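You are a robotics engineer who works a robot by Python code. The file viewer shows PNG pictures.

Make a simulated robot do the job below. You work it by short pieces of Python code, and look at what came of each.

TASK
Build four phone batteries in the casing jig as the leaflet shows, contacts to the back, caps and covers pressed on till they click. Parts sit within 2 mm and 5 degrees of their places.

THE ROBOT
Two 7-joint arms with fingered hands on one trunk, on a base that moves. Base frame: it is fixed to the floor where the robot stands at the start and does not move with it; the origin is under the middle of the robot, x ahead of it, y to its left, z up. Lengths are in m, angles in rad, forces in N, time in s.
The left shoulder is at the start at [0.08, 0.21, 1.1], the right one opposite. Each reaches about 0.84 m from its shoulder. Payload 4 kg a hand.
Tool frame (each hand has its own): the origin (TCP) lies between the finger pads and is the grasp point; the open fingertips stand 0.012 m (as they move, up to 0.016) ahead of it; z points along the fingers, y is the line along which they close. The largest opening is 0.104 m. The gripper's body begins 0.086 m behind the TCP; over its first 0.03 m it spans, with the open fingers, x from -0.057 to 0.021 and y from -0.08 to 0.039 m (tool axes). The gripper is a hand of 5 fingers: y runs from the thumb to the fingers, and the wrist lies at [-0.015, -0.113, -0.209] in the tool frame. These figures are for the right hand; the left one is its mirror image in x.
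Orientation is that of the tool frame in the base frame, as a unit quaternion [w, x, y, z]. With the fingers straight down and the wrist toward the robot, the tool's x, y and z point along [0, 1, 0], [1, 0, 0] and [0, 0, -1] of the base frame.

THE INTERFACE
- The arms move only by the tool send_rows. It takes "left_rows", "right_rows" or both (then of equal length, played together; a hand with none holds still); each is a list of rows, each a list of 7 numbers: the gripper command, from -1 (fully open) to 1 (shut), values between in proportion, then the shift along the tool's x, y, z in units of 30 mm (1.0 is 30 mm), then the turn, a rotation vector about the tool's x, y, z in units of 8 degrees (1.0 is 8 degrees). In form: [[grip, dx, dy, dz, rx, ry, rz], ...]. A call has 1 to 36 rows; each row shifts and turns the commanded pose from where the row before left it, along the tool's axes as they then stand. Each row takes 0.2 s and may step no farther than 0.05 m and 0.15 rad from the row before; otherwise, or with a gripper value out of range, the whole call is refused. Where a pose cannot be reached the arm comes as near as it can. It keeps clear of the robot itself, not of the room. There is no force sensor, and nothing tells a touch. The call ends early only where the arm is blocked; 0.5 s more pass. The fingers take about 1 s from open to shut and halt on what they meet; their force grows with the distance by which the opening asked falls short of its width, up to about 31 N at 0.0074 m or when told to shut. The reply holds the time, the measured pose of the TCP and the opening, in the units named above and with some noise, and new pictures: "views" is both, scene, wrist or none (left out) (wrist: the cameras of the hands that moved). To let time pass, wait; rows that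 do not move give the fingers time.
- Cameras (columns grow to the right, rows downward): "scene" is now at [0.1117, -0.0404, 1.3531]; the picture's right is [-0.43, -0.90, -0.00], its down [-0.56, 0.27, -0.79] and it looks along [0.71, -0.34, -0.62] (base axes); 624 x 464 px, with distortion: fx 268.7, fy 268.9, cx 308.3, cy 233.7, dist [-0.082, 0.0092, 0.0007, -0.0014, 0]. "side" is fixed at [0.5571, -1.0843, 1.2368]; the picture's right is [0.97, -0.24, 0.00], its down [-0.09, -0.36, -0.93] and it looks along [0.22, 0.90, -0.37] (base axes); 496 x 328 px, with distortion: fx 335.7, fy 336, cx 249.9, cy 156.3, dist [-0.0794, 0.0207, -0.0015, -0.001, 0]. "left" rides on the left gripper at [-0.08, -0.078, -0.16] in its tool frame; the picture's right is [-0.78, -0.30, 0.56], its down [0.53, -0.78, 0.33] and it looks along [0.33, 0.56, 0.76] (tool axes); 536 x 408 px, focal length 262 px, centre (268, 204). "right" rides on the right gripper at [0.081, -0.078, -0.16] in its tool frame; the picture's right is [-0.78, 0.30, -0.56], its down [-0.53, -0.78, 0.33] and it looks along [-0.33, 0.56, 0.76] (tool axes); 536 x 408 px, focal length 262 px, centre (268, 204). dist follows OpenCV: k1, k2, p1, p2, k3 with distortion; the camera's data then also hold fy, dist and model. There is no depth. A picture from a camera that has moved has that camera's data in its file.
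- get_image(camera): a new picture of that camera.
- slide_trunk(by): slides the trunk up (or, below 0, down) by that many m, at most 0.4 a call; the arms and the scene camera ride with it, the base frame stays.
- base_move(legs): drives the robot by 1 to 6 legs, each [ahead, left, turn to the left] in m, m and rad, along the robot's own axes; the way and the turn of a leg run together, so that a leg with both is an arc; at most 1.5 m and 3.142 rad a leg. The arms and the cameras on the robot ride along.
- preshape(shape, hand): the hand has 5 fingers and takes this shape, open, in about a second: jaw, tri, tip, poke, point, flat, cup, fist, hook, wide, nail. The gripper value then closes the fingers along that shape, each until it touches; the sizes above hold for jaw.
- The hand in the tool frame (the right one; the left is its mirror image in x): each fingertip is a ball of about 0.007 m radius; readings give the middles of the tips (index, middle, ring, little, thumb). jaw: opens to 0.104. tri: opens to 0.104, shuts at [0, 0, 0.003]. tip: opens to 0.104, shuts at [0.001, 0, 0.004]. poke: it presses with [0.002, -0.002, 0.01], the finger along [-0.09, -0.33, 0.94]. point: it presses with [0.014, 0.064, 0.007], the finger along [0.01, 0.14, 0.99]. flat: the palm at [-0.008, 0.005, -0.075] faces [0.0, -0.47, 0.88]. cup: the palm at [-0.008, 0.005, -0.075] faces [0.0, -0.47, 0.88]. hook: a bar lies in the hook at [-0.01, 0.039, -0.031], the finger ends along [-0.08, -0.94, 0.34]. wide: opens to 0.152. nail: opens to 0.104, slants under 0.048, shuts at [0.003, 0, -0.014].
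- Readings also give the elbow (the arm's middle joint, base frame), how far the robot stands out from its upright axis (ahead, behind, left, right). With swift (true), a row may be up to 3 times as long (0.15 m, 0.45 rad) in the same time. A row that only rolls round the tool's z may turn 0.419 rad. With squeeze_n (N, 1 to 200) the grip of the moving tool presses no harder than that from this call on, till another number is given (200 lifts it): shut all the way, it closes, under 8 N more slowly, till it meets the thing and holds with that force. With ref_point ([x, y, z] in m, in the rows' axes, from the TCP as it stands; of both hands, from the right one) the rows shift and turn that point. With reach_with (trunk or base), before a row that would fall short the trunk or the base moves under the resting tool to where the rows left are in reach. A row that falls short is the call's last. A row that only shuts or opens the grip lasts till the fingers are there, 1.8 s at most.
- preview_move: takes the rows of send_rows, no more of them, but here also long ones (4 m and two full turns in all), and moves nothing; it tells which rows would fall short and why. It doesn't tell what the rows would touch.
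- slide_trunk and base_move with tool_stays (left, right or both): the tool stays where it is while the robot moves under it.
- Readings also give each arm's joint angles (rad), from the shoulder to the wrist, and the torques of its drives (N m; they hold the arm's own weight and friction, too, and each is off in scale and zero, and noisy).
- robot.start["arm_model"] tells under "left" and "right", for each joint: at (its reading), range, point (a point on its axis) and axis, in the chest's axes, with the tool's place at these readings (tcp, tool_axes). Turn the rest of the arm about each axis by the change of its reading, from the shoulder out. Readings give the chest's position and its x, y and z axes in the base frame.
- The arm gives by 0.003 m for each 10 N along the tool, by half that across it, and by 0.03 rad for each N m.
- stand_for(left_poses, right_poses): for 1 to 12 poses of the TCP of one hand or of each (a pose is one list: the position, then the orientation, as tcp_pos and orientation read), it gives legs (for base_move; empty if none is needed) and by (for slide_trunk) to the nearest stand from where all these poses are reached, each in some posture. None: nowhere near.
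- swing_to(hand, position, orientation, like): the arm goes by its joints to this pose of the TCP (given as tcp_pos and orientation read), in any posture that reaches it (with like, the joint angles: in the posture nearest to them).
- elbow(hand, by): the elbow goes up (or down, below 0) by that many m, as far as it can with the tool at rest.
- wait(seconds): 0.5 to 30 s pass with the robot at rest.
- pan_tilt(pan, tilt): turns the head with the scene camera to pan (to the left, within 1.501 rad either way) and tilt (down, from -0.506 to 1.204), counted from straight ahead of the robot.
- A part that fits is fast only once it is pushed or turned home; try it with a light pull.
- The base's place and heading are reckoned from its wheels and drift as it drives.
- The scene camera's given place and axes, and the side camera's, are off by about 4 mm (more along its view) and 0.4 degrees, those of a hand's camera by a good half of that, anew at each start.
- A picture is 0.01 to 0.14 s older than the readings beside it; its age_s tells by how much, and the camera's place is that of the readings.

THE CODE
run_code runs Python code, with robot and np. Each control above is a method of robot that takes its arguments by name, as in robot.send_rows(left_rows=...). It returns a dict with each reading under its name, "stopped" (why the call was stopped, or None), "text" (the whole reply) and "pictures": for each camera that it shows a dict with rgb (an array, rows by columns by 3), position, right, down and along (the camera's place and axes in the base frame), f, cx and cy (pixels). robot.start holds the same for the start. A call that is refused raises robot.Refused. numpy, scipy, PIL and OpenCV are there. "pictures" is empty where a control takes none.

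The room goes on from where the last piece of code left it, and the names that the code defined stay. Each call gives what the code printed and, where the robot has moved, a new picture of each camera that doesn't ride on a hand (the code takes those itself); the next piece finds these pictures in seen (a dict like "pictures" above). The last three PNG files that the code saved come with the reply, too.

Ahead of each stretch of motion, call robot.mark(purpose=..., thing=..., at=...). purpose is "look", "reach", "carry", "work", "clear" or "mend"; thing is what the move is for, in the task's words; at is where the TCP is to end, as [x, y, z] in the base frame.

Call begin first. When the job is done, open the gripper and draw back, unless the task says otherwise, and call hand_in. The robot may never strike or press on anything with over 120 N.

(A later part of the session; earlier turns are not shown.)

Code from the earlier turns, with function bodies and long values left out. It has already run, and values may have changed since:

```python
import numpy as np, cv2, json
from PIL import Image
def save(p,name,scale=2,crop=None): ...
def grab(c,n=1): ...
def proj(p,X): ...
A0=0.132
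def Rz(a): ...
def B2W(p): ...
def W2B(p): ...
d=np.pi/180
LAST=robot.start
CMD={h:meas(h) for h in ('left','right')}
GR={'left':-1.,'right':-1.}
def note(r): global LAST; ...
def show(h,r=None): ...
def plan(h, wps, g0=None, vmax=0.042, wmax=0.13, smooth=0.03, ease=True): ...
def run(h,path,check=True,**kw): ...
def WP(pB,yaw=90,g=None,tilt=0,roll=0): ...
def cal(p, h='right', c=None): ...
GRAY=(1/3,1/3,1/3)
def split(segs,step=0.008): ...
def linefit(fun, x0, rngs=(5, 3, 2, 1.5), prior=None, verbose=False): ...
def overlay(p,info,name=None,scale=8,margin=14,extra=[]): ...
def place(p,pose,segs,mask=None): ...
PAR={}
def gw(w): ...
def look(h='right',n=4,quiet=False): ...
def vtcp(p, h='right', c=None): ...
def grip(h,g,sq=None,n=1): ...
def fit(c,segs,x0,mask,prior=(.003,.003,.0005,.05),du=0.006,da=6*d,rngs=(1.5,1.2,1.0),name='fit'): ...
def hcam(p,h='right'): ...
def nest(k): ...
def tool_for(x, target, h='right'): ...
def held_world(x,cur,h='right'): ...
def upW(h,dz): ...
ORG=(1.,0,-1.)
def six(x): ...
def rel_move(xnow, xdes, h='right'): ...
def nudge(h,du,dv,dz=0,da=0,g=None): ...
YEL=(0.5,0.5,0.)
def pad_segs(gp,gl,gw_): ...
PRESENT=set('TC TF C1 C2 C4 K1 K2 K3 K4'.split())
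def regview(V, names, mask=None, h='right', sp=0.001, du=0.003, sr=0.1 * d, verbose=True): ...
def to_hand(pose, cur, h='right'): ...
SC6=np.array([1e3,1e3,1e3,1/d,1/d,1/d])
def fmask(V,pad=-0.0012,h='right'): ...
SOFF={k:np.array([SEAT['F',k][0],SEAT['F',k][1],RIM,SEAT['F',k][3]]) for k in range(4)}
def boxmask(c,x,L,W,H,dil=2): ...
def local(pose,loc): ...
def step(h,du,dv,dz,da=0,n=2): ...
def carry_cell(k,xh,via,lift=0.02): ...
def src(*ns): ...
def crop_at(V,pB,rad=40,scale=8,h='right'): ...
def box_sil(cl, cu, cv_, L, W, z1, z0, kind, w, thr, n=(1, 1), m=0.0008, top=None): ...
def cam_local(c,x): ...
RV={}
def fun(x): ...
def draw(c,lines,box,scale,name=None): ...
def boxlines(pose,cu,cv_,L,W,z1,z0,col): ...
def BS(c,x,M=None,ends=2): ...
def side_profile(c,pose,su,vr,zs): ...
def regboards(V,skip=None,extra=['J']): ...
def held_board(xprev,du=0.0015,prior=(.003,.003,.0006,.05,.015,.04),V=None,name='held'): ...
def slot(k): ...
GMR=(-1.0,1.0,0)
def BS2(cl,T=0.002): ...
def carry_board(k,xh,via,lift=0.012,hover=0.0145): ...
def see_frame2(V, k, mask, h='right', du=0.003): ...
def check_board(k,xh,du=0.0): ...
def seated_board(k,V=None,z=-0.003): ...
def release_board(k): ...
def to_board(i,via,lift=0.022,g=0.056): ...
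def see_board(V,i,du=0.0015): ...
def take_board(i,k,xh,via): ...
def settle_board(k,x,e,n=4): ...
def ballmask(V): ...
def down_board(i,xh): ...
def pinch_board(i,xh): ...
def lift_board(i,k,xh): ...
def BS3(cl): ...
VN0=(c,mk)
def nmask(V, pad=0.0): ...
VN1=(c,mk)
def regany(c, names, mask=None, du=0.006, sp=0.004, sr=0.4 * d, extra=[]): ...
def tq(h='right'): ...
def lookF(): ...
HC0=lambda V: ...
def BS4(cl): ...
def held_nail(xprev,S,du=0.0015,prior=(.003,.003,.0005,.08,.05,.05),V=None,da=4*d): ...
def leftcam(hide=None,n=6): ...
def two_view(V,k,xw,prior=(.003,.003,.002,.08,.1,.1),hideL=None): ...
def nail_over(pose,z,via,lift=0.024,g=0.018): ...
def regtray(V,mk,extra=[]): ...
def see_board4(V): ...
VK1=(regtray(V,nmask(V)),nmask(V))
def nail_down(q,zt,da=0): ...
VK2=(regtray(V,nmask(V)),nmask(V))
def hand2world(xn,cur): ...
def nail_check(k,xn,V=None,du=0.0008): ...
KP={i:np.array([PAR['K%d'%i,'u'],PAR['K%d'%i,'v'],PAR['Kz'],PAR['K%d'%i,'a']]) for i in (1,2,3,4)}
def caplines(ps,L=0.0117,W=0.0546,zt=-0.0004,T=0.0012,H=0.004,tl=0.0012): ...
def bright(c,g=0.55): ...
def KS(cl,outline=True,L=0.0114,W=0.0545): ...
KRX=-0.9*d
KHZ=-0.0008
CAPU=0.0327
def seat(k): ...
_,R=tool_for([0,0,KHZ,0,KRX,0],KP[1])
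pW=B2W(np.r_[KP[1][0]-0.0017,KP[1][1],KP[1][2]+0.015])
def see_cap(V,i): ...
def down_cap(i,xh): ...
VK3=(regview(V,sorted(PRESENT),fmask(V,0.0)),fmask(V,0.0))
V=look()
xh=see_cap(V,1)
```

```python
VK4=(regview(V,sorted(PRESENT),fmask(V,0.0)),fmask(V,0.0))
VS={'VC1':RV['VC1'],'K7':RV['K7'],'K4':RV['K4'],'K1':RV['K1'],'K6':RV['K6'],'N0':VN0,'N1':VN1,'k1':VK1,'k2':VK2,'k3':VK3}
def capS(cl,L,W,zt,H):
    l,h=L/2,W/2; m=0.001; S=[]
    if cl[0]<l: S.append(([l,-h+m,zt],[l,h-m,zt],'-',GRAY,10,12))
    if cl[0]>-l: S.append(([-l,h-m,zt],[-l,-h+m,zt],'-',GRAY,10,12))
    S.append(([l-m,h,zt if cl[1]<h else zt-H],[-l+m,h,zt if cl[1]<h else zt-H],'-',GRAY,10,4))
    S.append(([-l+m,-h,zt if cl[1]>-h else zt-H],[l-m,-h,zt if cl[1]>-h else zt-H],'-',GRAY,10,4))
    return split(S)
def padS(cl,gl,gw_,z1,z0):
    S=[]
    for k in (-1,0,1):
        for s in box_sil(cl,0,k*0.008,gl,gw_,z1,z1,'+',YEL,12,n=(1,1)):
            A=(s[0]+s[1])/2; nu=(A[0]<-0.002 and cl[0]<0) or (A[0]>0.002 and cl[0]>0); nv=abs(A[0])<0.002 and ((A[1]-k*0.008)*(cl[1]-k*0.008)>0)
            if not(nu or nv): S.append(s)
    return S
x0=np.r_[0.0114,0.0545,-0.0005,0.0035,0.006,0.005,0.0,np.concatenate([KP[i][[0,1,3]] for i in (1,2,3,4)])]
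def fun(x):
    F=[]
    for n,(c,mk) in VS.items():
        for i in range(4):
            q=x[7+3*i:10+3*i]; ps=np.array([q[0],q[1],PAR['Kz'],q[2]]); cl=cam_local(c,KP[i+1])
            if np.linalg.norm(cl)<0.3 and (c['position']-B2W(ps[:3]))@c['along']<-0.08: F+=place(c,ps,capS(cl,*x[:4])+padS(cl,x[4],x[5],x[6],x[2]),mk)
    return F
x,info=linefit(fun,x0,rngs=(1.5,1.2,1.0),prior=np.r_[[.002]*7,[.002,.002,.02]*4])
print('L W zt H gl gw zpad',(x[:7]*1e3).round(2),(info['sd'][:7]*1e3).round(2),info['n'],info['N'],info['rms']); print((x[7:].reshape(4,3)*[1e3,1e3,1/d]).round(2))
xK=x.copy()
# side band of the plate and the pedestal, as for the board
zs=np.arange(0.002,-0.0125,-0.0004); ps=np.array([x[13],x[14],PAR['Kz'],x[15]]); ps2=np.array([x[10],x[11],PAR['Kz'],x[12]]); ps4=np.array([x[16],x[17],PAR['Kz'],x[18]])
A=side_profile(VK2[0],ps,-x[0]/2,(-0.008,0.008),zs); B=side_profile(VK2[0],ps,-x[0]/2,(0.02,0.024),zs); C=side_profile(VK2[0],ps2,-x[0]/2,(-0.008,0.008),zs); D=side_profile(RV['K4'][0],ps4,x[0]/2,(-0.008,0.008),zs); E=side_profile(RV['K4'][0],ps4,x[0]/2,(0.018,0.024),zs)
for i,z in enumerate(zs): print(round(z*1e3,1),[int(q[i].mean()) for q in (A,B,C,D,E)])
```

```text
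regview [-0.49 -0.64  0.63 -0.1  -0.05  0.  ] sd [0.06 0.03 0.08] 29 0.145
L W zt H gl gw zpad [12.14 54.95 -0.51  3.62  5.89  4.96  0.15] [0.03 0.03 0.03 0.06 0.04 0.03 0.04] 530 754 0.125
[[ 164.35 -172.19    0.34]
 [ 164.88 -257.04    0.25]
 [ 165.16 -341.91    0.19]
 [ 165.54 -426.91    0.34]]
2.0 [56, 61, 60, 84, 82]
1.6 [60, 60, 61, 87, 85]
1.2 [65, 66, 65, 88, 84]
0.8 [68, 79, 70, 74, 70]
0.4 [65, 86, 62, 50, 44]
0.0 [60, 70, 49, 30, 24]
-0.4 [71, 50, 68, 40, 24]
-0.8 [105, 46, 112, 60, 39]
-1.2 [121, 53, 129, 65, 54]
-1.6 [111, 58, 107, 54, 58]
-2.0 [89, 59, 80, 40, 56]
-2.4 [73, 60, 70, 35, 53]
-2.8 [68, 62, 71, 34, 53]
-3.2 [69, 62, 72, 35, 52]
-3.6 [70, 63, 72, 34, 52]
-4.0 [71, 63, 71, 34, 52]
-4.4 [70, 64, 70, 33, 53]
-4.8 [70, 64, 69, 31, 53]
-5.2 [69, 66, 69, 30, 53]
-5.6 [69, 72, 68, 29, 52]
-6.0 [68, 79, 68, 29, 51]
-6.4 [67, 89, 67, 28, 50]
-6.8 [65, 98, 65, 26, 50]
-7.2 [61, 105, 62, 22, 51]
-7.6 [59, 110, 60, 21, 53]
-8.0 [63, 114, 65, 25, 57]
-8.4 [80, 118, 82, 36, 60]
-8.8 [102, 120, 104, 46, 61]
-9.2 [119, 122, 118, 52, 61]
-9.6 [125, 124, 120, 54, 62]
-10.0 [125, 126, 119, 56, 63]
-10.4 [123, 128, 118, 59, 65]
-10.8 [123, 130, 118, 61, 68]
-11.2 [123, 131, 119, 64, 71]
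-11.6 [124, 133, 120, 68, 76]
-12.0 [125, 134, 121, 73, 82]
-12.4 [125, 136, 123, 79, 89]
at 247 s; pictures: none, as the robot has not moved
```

```python
KM=dict(L=0.012,W=0.0548,zt=-0.0005,H=0.0036)
def KS(cl,outline=True):
    S=list(pad_segs(PAR['Gp'],PAR['Gl'],PAR['Gw']))
    if outline: S+=[s for s in capS(cl,0.01214,0.05495,-0.0005,0.0036) if abs(s[0][0]-s[1][0])<1e-6]
    return S
KSH=KS(np.array([-0.078,-0.076,0.16]))
def held_cap(xprev,du=0.0015,prior=(.003,.003,.0001,.05,.004,.004),V=None,S=None):
    V=V or look(quiet=True); V['mask']=fmask(V)
    x,i=fit(hcam(V),S or KSH,xprev,V['mask'],prior=prior,du=du,da=2*d if du else 0,name='held',rngs=(1.3,1.1,1.0))
    if i['n']: overlay(V,i,'a.png',scale=8,margin=30)
    return V,x,i
p,R=CMD['right']; g=gw(0.047)
run('right',[(p+[0,0,0.0013],R,GR['right'])],check=False,squeeze_n=2); grip('right',g,2); tq()
V,x1,i=held_cap(np.r_[xh[:5],0])
robot.mark(purpose='carry',thing='cap 1 to frame 1',at=B2W(seat(0)[:3]+[0,0,0.011]).tolist())
p,R=CMD['right']; run('right',[(p+[0,0,z],R,g) for z in (0.002,0.005)],check=False); tq()
V,x2,i=held_cap(x1)
note(robot.wait(seconds=3)); show('right'); tq()
V,x3,i=held_cap(x2)
```

```text
right t 247.7 B [ 0.1642 -0.1731  0.7978] ypr [90.57  0.2  -0.47] w 0.0606 err mm [ 1.8 -0.5  0.5] rot [-0.16  0.19  0.14] q [0.747, 1.206, -1.859, 1.381, 1.77, -0.735, -0.881] chest z 1.2003
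right t 248.7 B [ 0.1637 -0.1743  0.7975] ypr [90.57  0.2  -0.47] w 0.0525 err mm [ 1.2 -1.7  0.2] rot [-0.16  0.19  0.14] q [0.747, 1.208, -1.859, 1.381, 1.77, -0.735, -0.88] chest z 1.2003
torques [-0.78, 10.9, 4.11, 2.17, 0.37, 0.72, -0.08] tips [[9.0, 32.3, 4.2], [-0.3, -35.3, 3.1]]
held [-0.49 -1.44 -2.09 -0.92 -0.53 -0.05] sd [0.09 0.09 0.13 0.4  0.29 0.3 ] 20 / 24 0.192
right t 249.7 B [ 0.1634 -0.173   0.8015] ypr [90.57  0.18 -0.7 ] w 0.0513 err mm [ 1.  -0.4 -0.8] rot [0.07 0.17 0.14] q [0.75, 1.211, -1.854, 1.388, 1.77, -0.738, -0.876] chest z 1.2003
torques [-0.66, 12.27, 4.55, 2.18, 0.26, 0.62, -0.01] tips [[9.0, 32.3, 4.2], [0.4, -34.2, 3.2]]
held [-0.64 -1.1  -2.08 -0.47 -0.5  -0.09] sd [0.07 0.07 0.1  0.3  0.22 0.22] 20 / 24 0.146
right t 252.7 B [ 0.1635 -0.173   0.8015] ypr [90.57  0.18 -0.7 ] w 0.0513 err mm [ 1.1 -0.5 -0.8] rot [0.07 0.17 0.14] q [0.75, 1.211, -1.854, 1.388, 1.77, -0.738, -0.876] chest z 1.2003
torques [-0.25, 11.67, 4.49, 2.12, 0.31, 0.6, -0.05] tips [[9.0, 32.3, 4.2], [0.4, -34.2, 3.2]]
held [-0.64 -1.1  -2.07 -0.45 -0.48 -0.13] sd [0.06 0.07 0.09 0.29 0.21 0.21] 20 / 24 0.141
at 253 s; pictures: scene, side, a.png
```

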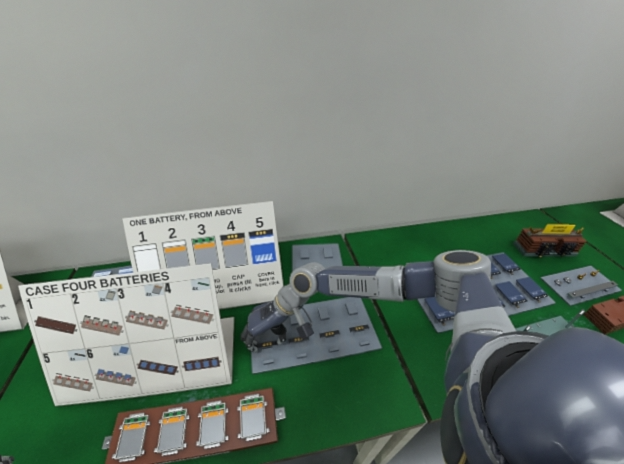

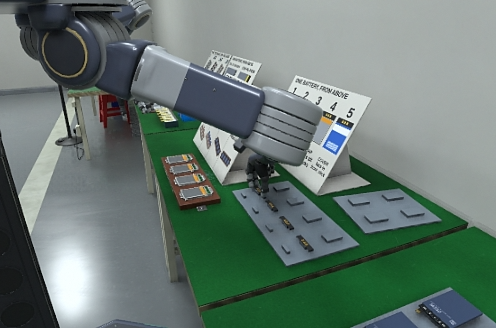

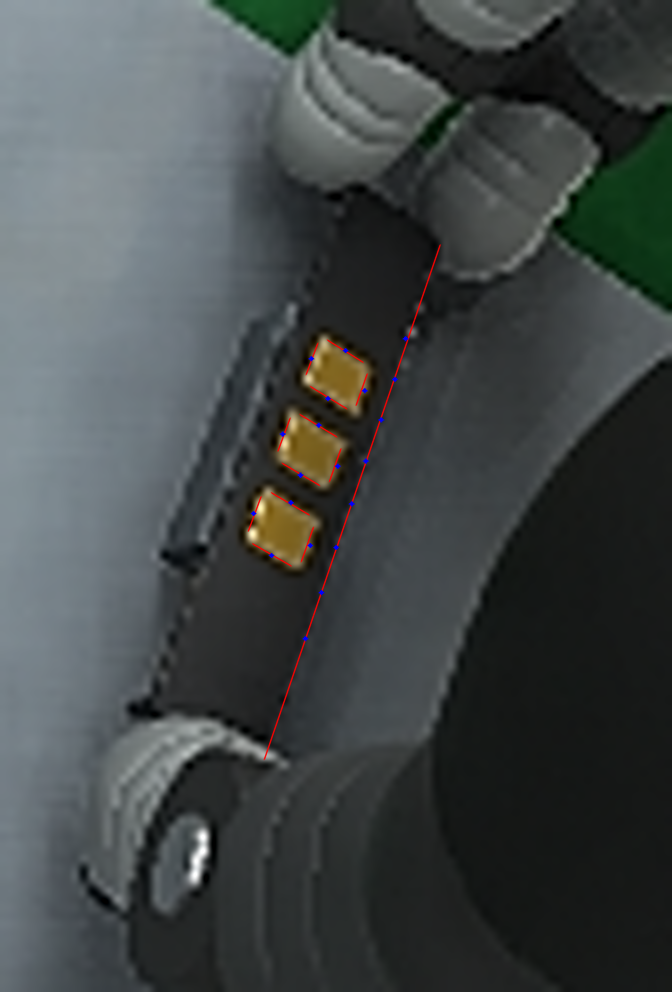

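```python
KSP=KS(np.array([-0.078,-0.076,0.16]),False)
def check_cap(k,xh,du=0.0008):
    V,x,i=held_cap(xh,du=du,prior=(.001,.001,.00005,.01,.002,.002),S=KSH); assert i['n']>=10 and LAST['right_gripper_width']>0.049,'lost'
    mk=fmask(V,0.0)|boxmask(hcam(V),x,0.0125,0.0555,0.004,1)
    c,fr,info=see_frame2(V,k,mk); cur=vtcp(c); tgt=local(fr,[CAPU,0,0])
    e=held_world(x,cur)-tgt
    print('cap - seat',(e*SC6[:4]).round(2),'tcp over rim',round((W2B(cur[0])[2]-tgt[2])*1e3,2),'w',LAST['right_gripper_width'])
    a=overlay(V,i,None,scale=8,margin=30); b=overlay(V,info,None,scale=6,margin=15) if info['n'] else a
    H=max(a.shape[0],b.shape[0]); Image.fromarray(np.hstack([np.pad(q,((0,H-q.shape[0]),(0,0),(0,0))) for q in (a,b)])).save('a.png')
    return V,x,tgt,cur,e
def carry_cap(k,xh,via,lift=0.018,hover=0.0135):
    t=seat(k)+[0,0,hover,0]; pW,R=tool_for(np.r_[xh[:5],0],t); pW=pW-Rz(A0)@[0.002,0,0]
    run('right',plan('right',[upW('right',lift)]+via+[(pW+[0,0,0.01],R),(pW,R)],smooth=0.015,vmax=0.028))
    return check_cap(k,xh)
PRESENT.discard('K1')
V,xh,tgt,cur,e=carry_cap(0,x3,[WP([0.09,-0.182,0.827],90.6,roll=-0.6),WP([0.04,-0.165,0.828],90.6,roll=-0.6),WP([0.024,-0.10,0.828],90.6,roll=-0.6)])
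```

```text
right t 256.7 B [0.0298 0.1276 0.8185] ypr [90.57  0.3  -0.6 ] w 0.0506 err mm [2.4 0.7 0.5] rot [ 0.11  0.3  -0.08] q [-0.201, 1.213, -1.655, 1.051, 1.314, -0.668, -0.031] chest z 1.1992
held [-0.45 -1.12 -2.07 -1.45 -0.48 -0.12] sd [0.1  0.09 0.07 0.57 0.16 0.16] 15 / 24 0.206
regview [ 0.84  1.47 -0.11 -0.06  0.01  0.03] sd [0.02 0.03 0.07] 43 0.095
frame 0 off nest [-0.19 -0.16  1.24 -0.1 ] -> [-0.2  -0.18  1.28 -0.1 ] 93 0.115
cap - seat [-0.29 -0.79 13.77 -1.  ] tcp over rim 15.85 w 0.0506
at 257 s; pictures: scene, side, a.png
```

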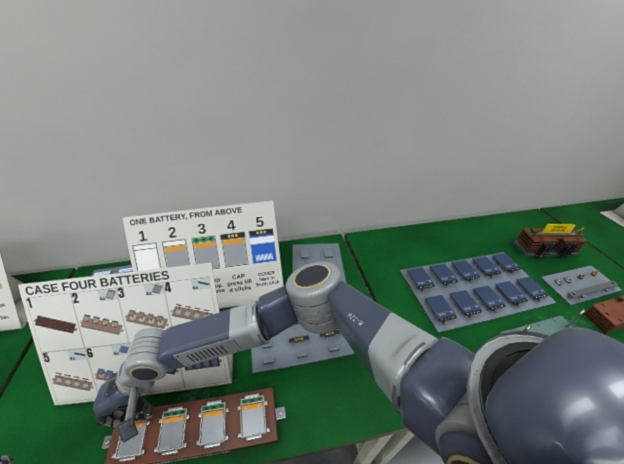

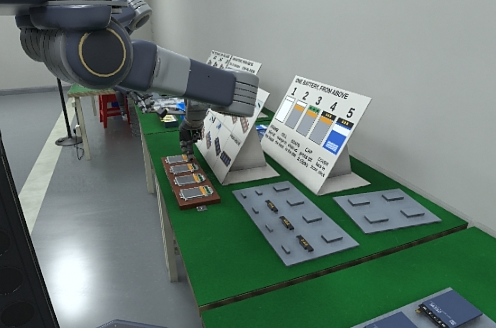

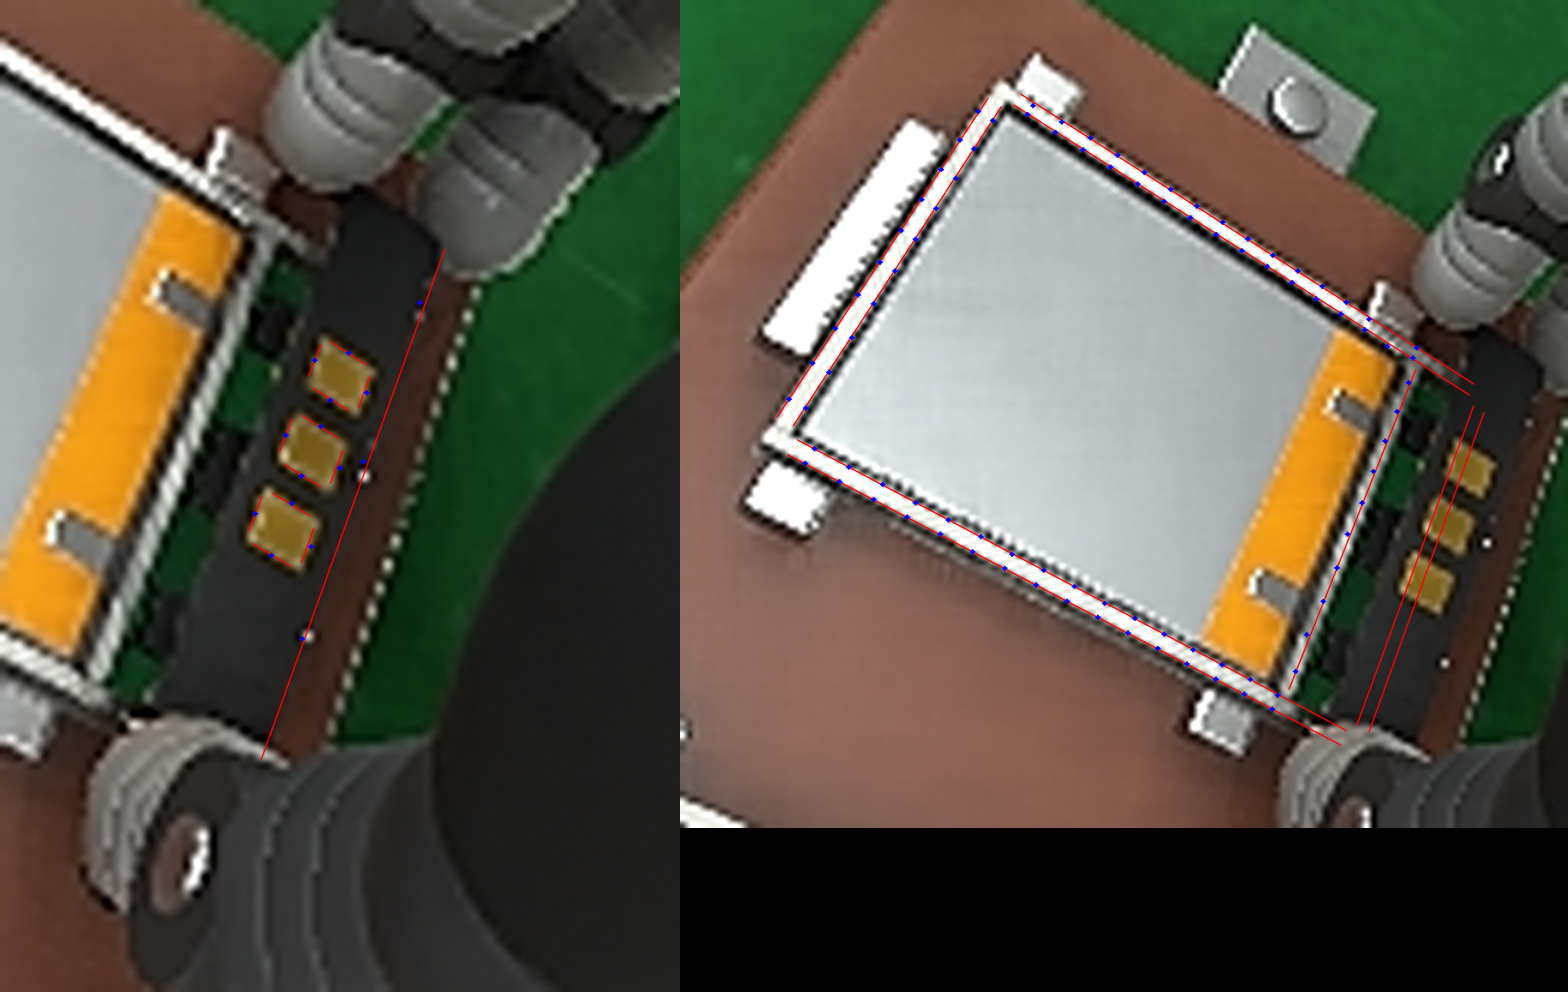

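```python
l_,h_=0.006,0.0274
KSJ=KSP+split([([l_,-h_+0.002,-0.0005],[l_,h_-0.002,-0.0005],'-',ORG,3,12),([-l_,h_-0.003,-0.0012],[-l_,-h_+0.003,-0.0012],'-',GMR,3,12)])
def check_cap(k,xh,du=0.0008):
    V,x,i=held_cap(xh,du=du,prior=(.001,.001,.00005,.006,.002,.002),S=KSJ); assert i['n']>=10 and LAST['right_gripper_width']>0.049,'lost'
    mk=fmask(V,0.0)|boxmask(hcam(V),x,0.0125,0.0555,0.004,1)
    c,fr,info=see_frame2(V,k,mk); cur=vtcp(c); tgt=local(fr,[CAPU,0,0])
    e=held_world(x,cur)-tgt
    print('cap - seat',(e*SC6[:4]).round(2),'tcp over rim',round((W2B(cur[0])[2]-tgt[2])*1e3,2),'w',LAST['right_gripper_width'])
    a=overlay(V,i,None,scale=8,margin=30); b=overlay(V,info,None,scale=6,margin=15) if info['n'] else a
    H=max(a.shape[0],b.shape[0]); Image.fromarray(np.hstack([np.pad(q,((0,H-q.shape[0]),(0,0),(0,0))) for q in (a,b)])).save('a.png')
    return V,x,tgt,cur,e
xh[3]=-0.7*d; V,xh,tgt,cur,e=check_cap(0,xh,du=0)
step('right',-0.8*e[0],-0.8*e[1],0.0087-e[2],-0.7*e[3] if abs(e[3])>0.3*d else 0)
V,xh,tgt,cur,e=check_cap(0,xh,du=0)
```

```text
held [-0.21 -1.13 -2.07 -0.96 -0.47 -0.12] sd [0.05 0.07 0.06 0.19 0.13 0.13] 28 / 36 0.169
regview [ 0.83  1.47 -0.11 -0.05  0.01  0.03] sd [0.02 0.03 0.07] 43 0.098
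frame 0 off nest [-0.18 -0.16  1.24 -0.1 ] -> [-0.19 -0.18  1.28 -0.1 ] 93 0.111
cap - seat [-0.05 -0.79 13.77 -0.5 ] tcp over rim 15.85 w 0.0506
right t 257.4 B [0.0298 0.1271 0.814 ] ypr [91.14  0.19 -0.47] w 0.0506 err mm [ 2.4 -0.5  1.1] rot [-0.01  0.19  0.14] q [-0.209, 1.203, -1.649, 1.031, 1.326, -0.663, -0.061] chest z 1.1992
held [-0.28 -1.12 -2.07 -1.01 -0.46 -0.13] sd [0.14 0.12 0.09 0.48 0.21 0.21] 22 / 36 0.281
regview [ 1.59  0.13  0.11 -0.03  0.    0.01] sd [0.02 0.03 0.08] 41 0.107
frame 0 off nest [-0.23 -0.05  0.99 -0.01] -> [-0.28 -0.14  1.19 -0.01] 91 0.101
cap - seat [-0.14  0.71  9.33 -0.11] tcp over rim 11.41 w 0.0506
at 257 s; pictures: scene, side, a.png
```

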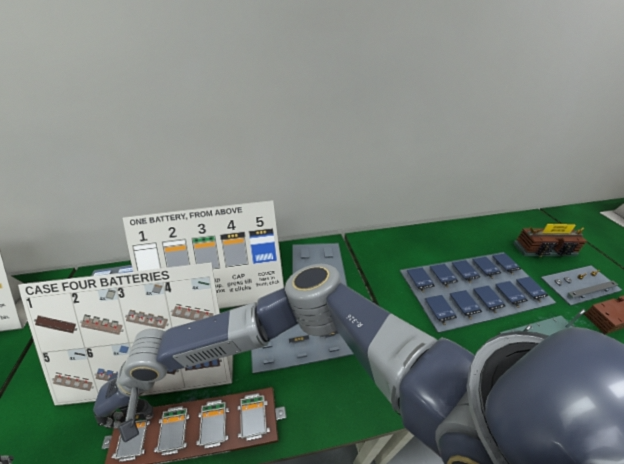

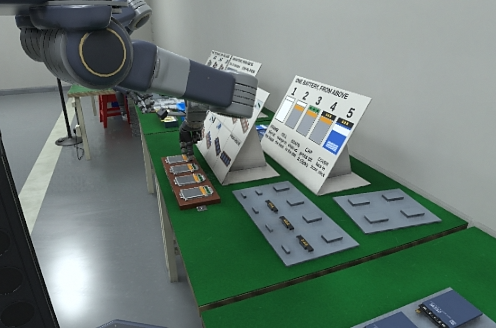

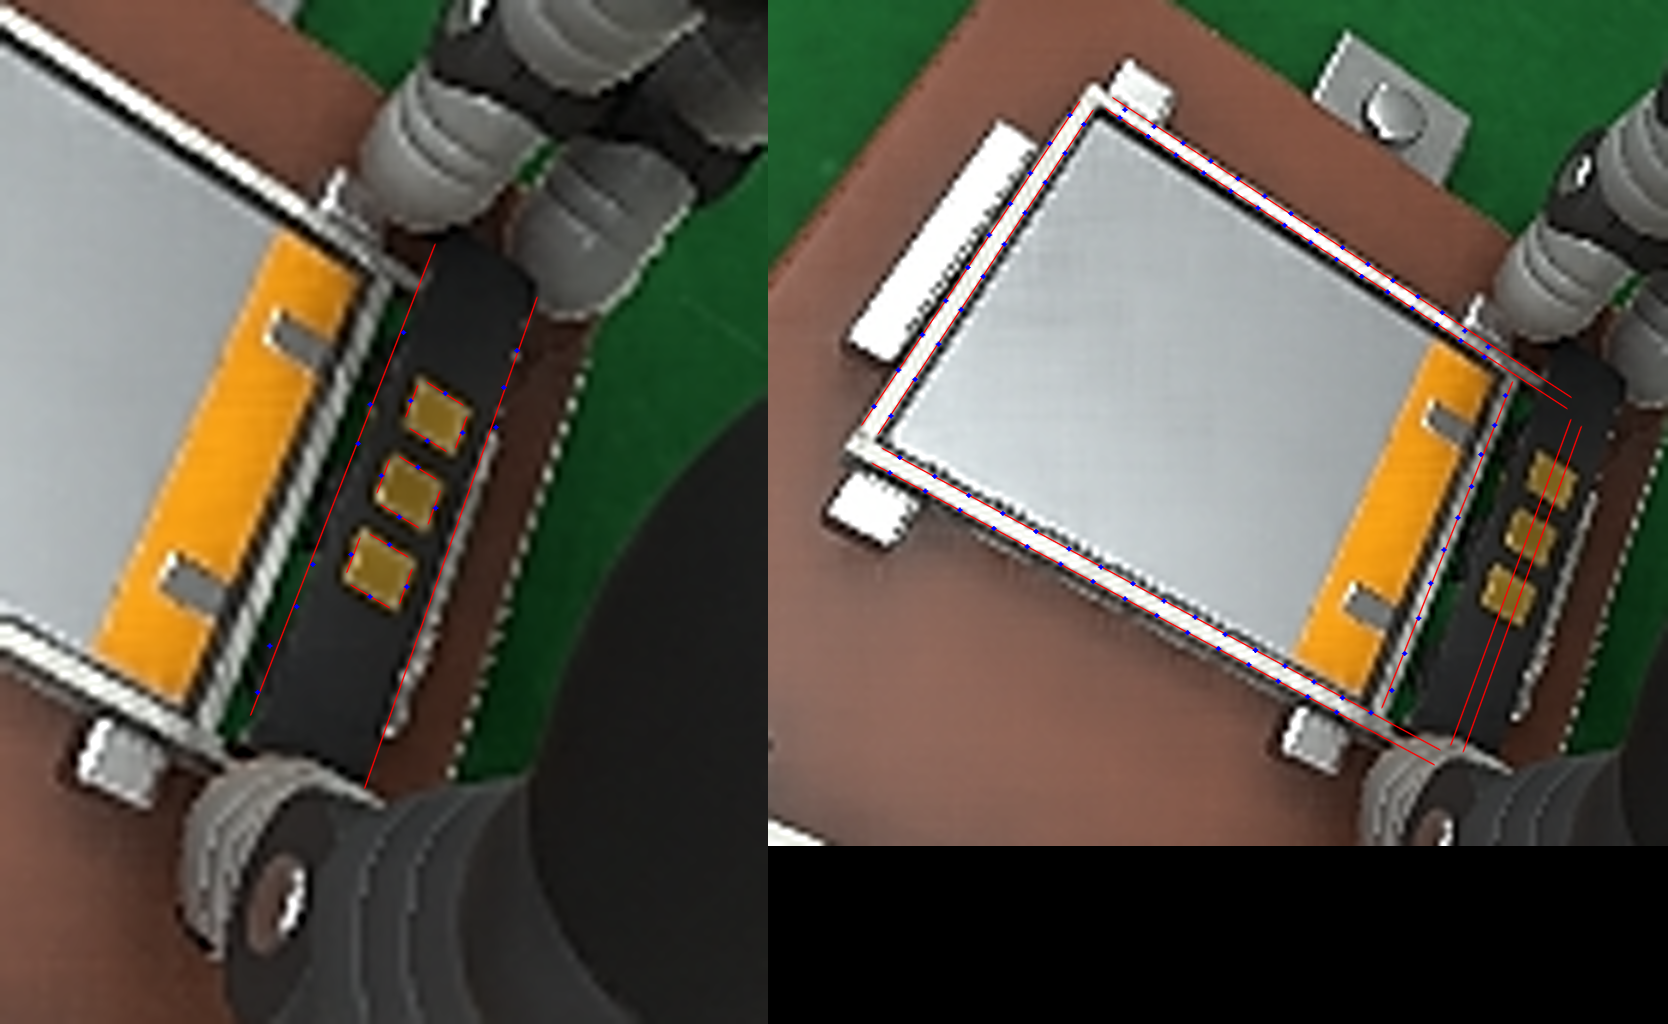

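```python
nudge('right',0.0001,-0.00055,-0.0008); V,xh,tgt,cur,e=check_cap(0,xh,du=0); tq()
```

```text
right t 257.8 B [0.03   0.127  0.8135] ypr [91.14  0.19 -0.47] w 0.0506 err mm [2.5 0.  1.4] rot [-0.01  0.19  0.14] q [-0.208, 1.201, -1.649, 1.031, 1.326, -0.661, -0.063] chest z 1.1992
held [-0.24 -1.12 -2.07 -0.91 -0.47 -0.13] sd [0.06 0.07 0.06 0.21 0.13 0.13] 22 / 36 0.177
regview [ 1.1   0.15  0.45 -0.04 -0.01 -0.  ] sd [0.03 0.04 0.1 ] 42 0.133
frame 0 off nest [-0.18 -0.18  1.26 -0.07] -> [-0.18 -0.19  1.29 -0.07] 91 0.098
cap - seat [ 0.33 -0.04  8.41  0.02] tcp over rim 10.49 w 0.0506
torques [-0.12, 14.44, 4.03, 2.05, -0.11, 0.99, -0.07] tips [[9.0, 32.3, 4.2], [0.4, -34.2, 3.2]]
at 258 s; pictures: scene, side, a.png
```

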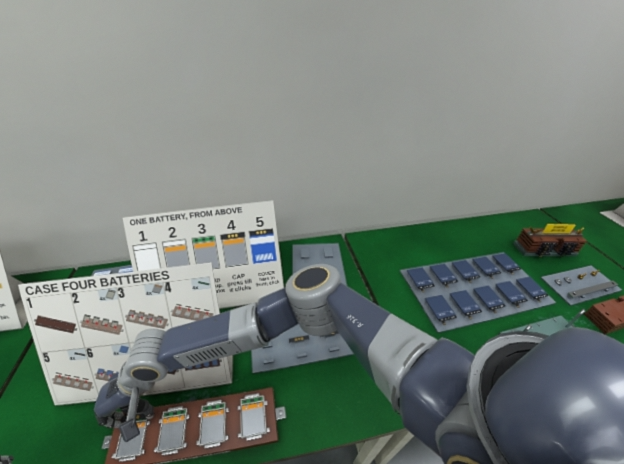

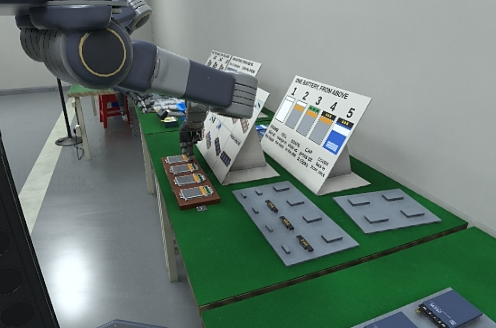

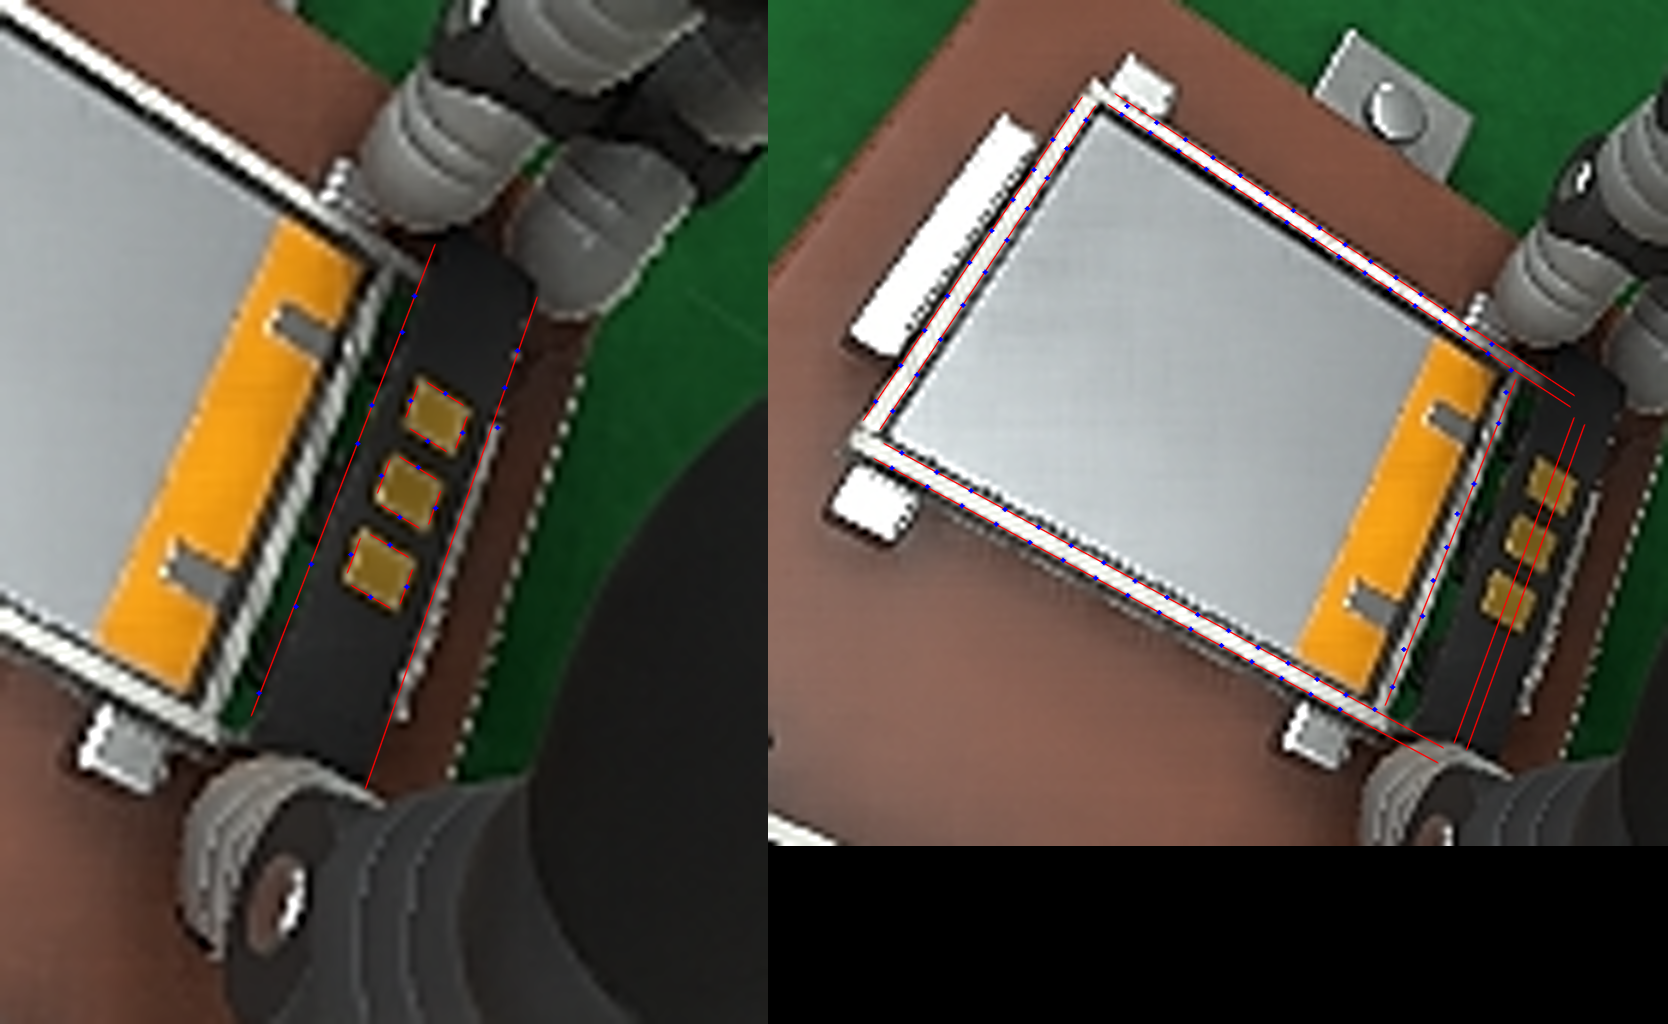

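```python
def capfit(k,V,z=0.0016,mask=None,show_=True):
    mk=fmask(V,-0.0005) if mask is None else mask; t0=seat(k)+[0,0,z,0]
    c,fr,info=see_frame2(V,k,mk|boxmask(cal(V),t0+[0,0,0.002,0],0.014,0.057,0.006,1)); t=local(fr,[CAPU,0,0]); cl_=leftcam()
    x,i=fit(c,KSP,t+[0,0,z,0],mk,prior=(.002,.002,.00002,.03),du=0.002,da=1*d,name='cap',rngs=(1,0.9))
    print('cap - seat at nominal height',((x-t)*SC6[:4]).round(2))
    SL=[(s[0],s[1],'+',(1.0,0,-1.0),6) for s in KSP]
    x2,i2=linefit(lambda x:place(c,x,KSP,mk)+place(cl_,x,SL),x,rngs=(1.5,1.0),prior=np.array([.003,.003,.003,.03]))
    print('two cameras',((x2-t)*SC6[:4]).round(2),'sd',(i2['sd']*SC6[:4]).round(2),i2['n'],i2['rms'])
    if show_:
        Ls=boxlines(t+[0,0,z,0],0,0,0.012,0.0548,-0.0006,-0.0006,(255,0,0))+sum([boxlines(t+[0,0,z,0],0,p,0.0059,0.005,0,0,(0,255,255)) for p in (-0.008,0,0.008)],[])
        u=proj(c,B2W(t[:3]))[0].astype(int); box=(u[0]-42,u[1]-52,u[0]+42,u[1]+52); cb=bright(c,0.65)
        Image.fromarray(np.hstack([draw(cb,Ls,box,9),draw(cb,[],box,9)])).save('a.png')
        u=proj(cl_,B2W(t[:3]))[0].astype(int); box=(u[0]-22,u[1]-24,u[0]+22,u[1]+24); cb=bright(cl_,0.65)
        Image.fromarray(np.hstack([draw(cb,Ls,box,16),draw(cb,[],box,16)])).save('b.png')
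    return x-t,x2-t,c,cl_
def release_cap(k):
    robot.mark(purpose='clear',thing='cap on frame %d'%(k+1),at=(CMD['right'][0]+[0,0,0.02]).tolist())
    grip('right',gw(0.063)); V=look(quiet=True); return (V,)+capfit(k,V)
V,e1,e2,c,cl_=release_cap(0)
```

```text
right t 259.1 B [0.03   0.1269 0.8135] ypr [91.14  0.19 -0.47] w 0.0624 err mm [ 2.4 -0.1  1.4] rot [-0.01  0.19  0.14] q [-0.208, 1.201, -1.649, 1.031, 1.326, -0.663, -0.063] chest z 1.1992
regview [ 1.12  0.11  0.5  -0.06  0.01  0.  ] sd [0.03 0.03 0.08] 43 0.128
frame 0 off nest [-0.19 -0.2   1.28 -0.03] -> [-0.2  -0.21  1.29 -0.03] 76 0.089
regany [ 0.11 -0.3  -0.08 -0.02 -0.02 -0.02] sd [0.16 0.17 0.15 0.03 0.03 0.04] 128 0.099
cap [ 28.58 126.15 803.99  -0.44] sd [0.23 0.11 0.04 1.52] 12 / 12 0.274
cap - seat at nominal height [-0.2   0.43  1.6  -0.69]
two cameras [-0.7  -0.06  2.67 -0.69] sd [0.18 0.11 0.21 1.01] 23 0.221
at 259 s; pictures: scene, side, a.png, b.png
```

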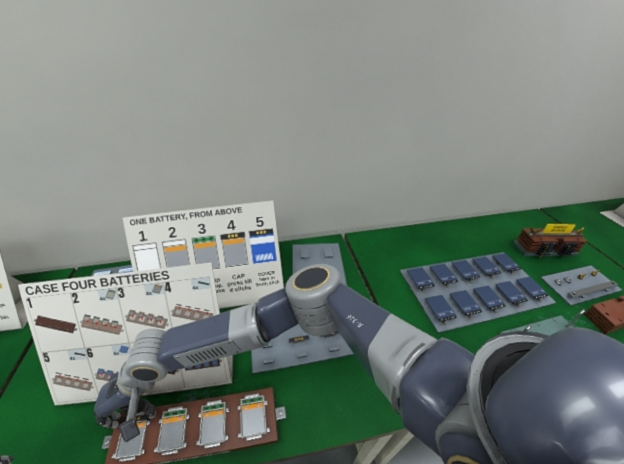

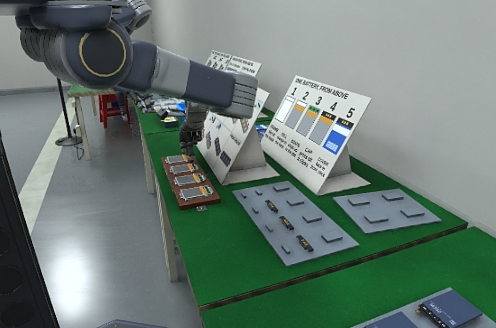

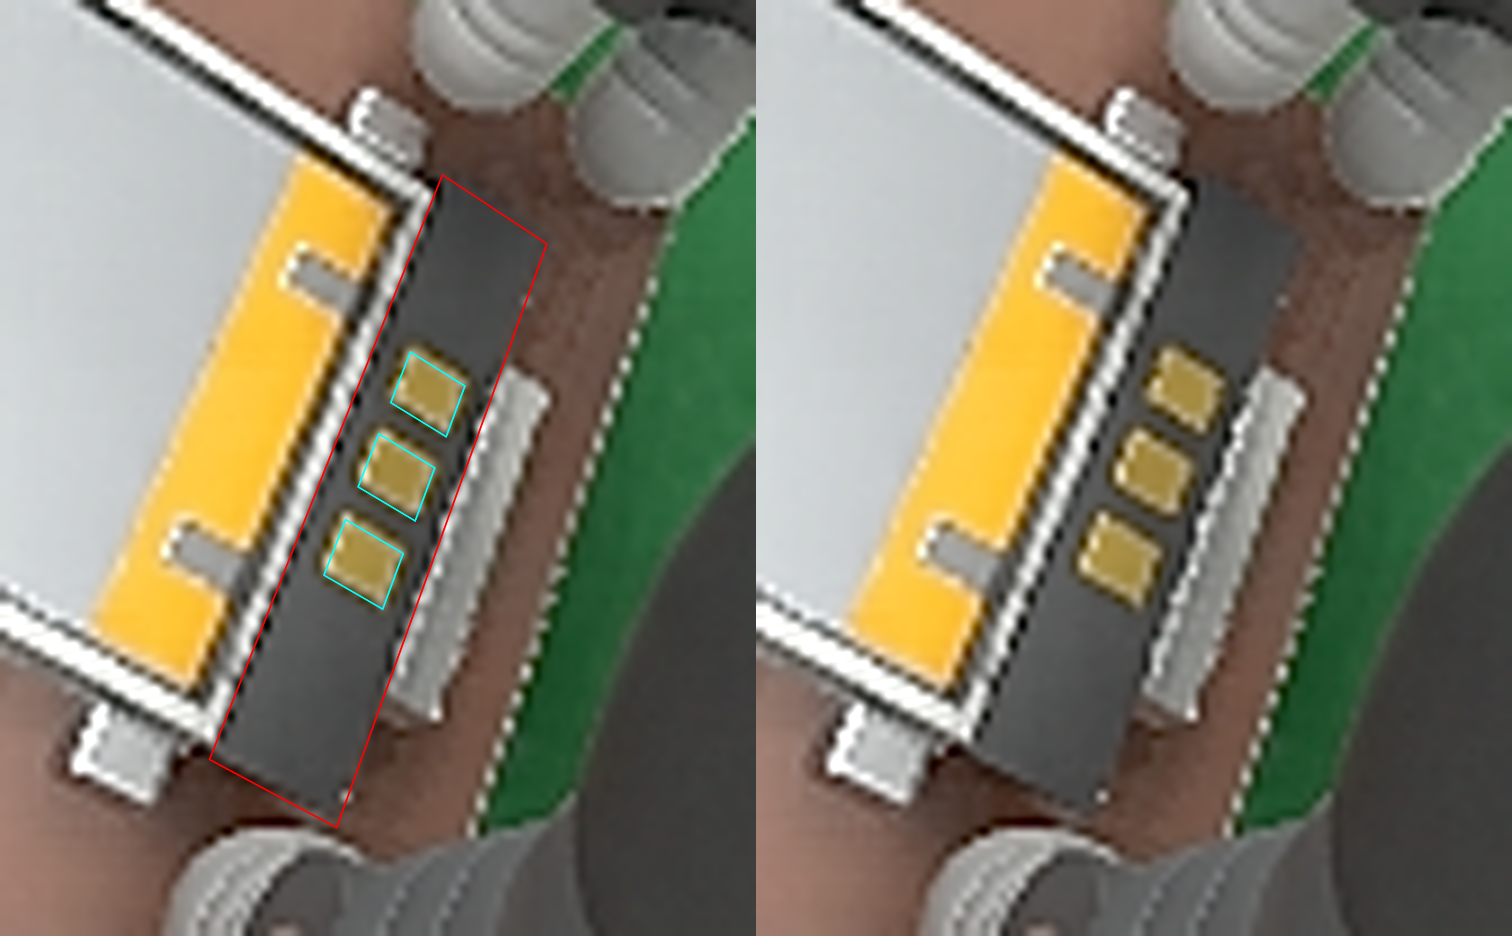

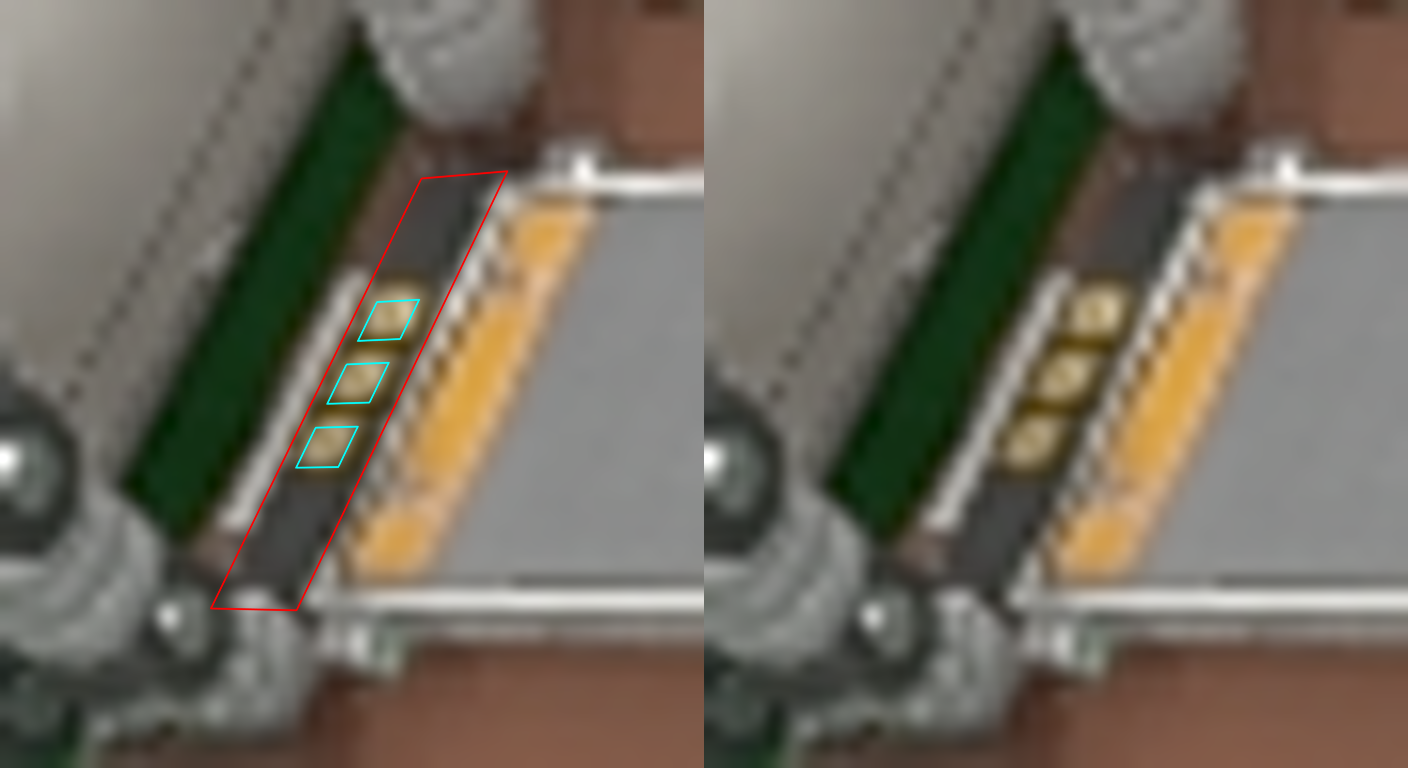

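```python
for i in (1,2,3,4): KP[i][[0,1,3]]=xK[7+3*(i-1):10+3*(i-1)]
KHZ=-0.0016; KRX=-0.6*d
def to_cap(i,via,lift=0.02):
    _,R=tool_for([0,0,KHZ,0,KRX,0],KP[i]); pW=B2W(np.r_[KP[i][0]-0.0018,KP[i][1]+0.0003,KP[i][2]+0.015])
    robot.mark(purpose='reach',thing='cap %d'%i,at=B2W(np.r_[KP[i][:2],KP[i][2]+0.002]).tolist())
    run('right',plan('right',[upW('right',lift)]+via+[(pW+[0,0,0.016],R,gw(0.063)),(pW,R)],smooth=0.02))
    V=look(); return see_cap(V,i)
def down_cap(i,xh):
    des=[-0.0001,-0.0005,KHZ,0,KRX,0]
    pW,R=rel_move(xh,des); run('right',plan('right',[(pW,R)],vmax=0.007)); tq()
    V=look(); return V,see_cap(V,i)
def pinch_cap(i,k,xh):
    assert xh[2]>-0.00245 and abs(xh[0])<0.0013 and abs(xh[1]+0.0005)<0.002,'off'
    g=gw(0.047); grip('right',g,2); tq(); V,x1,inf=held_cap(np.r_[xh[:5],0]); PRESENT.discard('K%d'%i)
    robot.mark(purpose='carry',thing='cap %d to frame %d'%(i,k+1),at=B2W(seat(k)[:3]+[0,0,0.0105]).tolist())
    p,R=CMD['right']; run('right',[(p+[0,0,z],R,g) for z in (0.002,0.006,0.010)],check=False); tq()
    V,x2,inf=held_cap(x1)
    assert inf['n']>=12 and LAST['right_gripper_width']>0.0495 and np.abs(x2[:2]-x1[:2]).max()<0.0009,'hold'
    return x2
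xh=to_cap(2,[WP([0.024,-0.10,0.832],90.6,roll=-0.6),WP([0.05,-0.18,0.832],90.5,roll=-0.6)])
V,xh=down_cap(2,xh)
```

```text
right t 262.2 B [ 0.166  -0.257   0.8108] ypr [90.45 -0.08 -1.14] w 0.0629 err mm [ 2.9 -0.3  0.3] rot [ 0.54 -0.08  0.21] q [0.998, 1.243, -1.873, 1.459, 1.871, -0.829, -1.082] chest z 1.1995
cam tcp [ 0.1659 -0.2568  0.8102] [90.52  0.   -1.09] minus read [-0.08  0.2  -0.59] minus cmd [ 2.85 -0.08 -0.31] tips [[0.0095, 0.038, 0.0042], [-0.0085, 0.0395, 0.0042]] [-0.0003, -0.0383, 0.0026]
regview [-0.28 -0.19  0.25 -0.11 -0.01  0.01] sd [0.03 0.02 0.06] 35 0.116
cap [ 164.63 -257.07  795.52    0.02] sd [0.06 0.06 0.02 0.25] 19 / 24 0.143
regview [-0.16 -0.18  0.17 -0.22 -0.03 -0.02] sd [0.06 0.05 0.12] 58 0.225
cap [ 164.54 -257.05  795.52    0.11] sd [0.06 0.06 0.02 0.26] 19 / 24 0.147
in hand [ -1.62  -0.59 -14.77  -0.47  -1.13   0.03] z both -14.72 -14.81 by reading -14.98
right t 263.2 B [ 0.1642 -0.257   0.7977] ypr [89.99 -0.03 -0.46] w 0.0629 err mm [ 2.6 -0.3  0.4] rot [ 0.39 -0.05  0.22] q [0.991, 1.236, -1.904, 1.45, 1.866, -0.798, -1.077] chest z 1.1976
torques [0.01, 10.73, 3.78, 2.36, 0.28, 0.34, -0.03] tips [[9.5, 38.0, 4.2], [-0.3, -38.3, 2.6]]
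cam tcp [ 0.1637 -0.2563  0.7984] [89.97  0.   -0.49] minus read [-0.51  0.66  0.67] minus cmd [2.12 0.37 1.03] tips [[0.0095, 0.038, 0.0042], [-0.0085, 0.0395, 0.0042]] [-0.0003, -0.0383, 0.0026]
regview [-0.5   0.45  0.55 -0.07 -0.03 -0.04] sd [0.04 0.02 0.07] 32 0.126
cap [ 164.69 -257.07  795.52    0.04] sd [0.05 0.08 0.02 0.31] 20 / 24 0.18
regview [-0.5   0.45  0.56 -0.08 -0.04 -0.03] sd [0.06 0.05 0.12] 54 0.238
cap [ 164.69 -257.08  795.52    0.04] sd [0.05 0.08 0.02 0.31] 20 / 24 0.18
in hand [ 0.24  0.01 -1.96  0.12 -0.51 -0.02] z both -1.96 -1.95 by reading -2.52
at 263 s; pictures: scene, side, a.png
```

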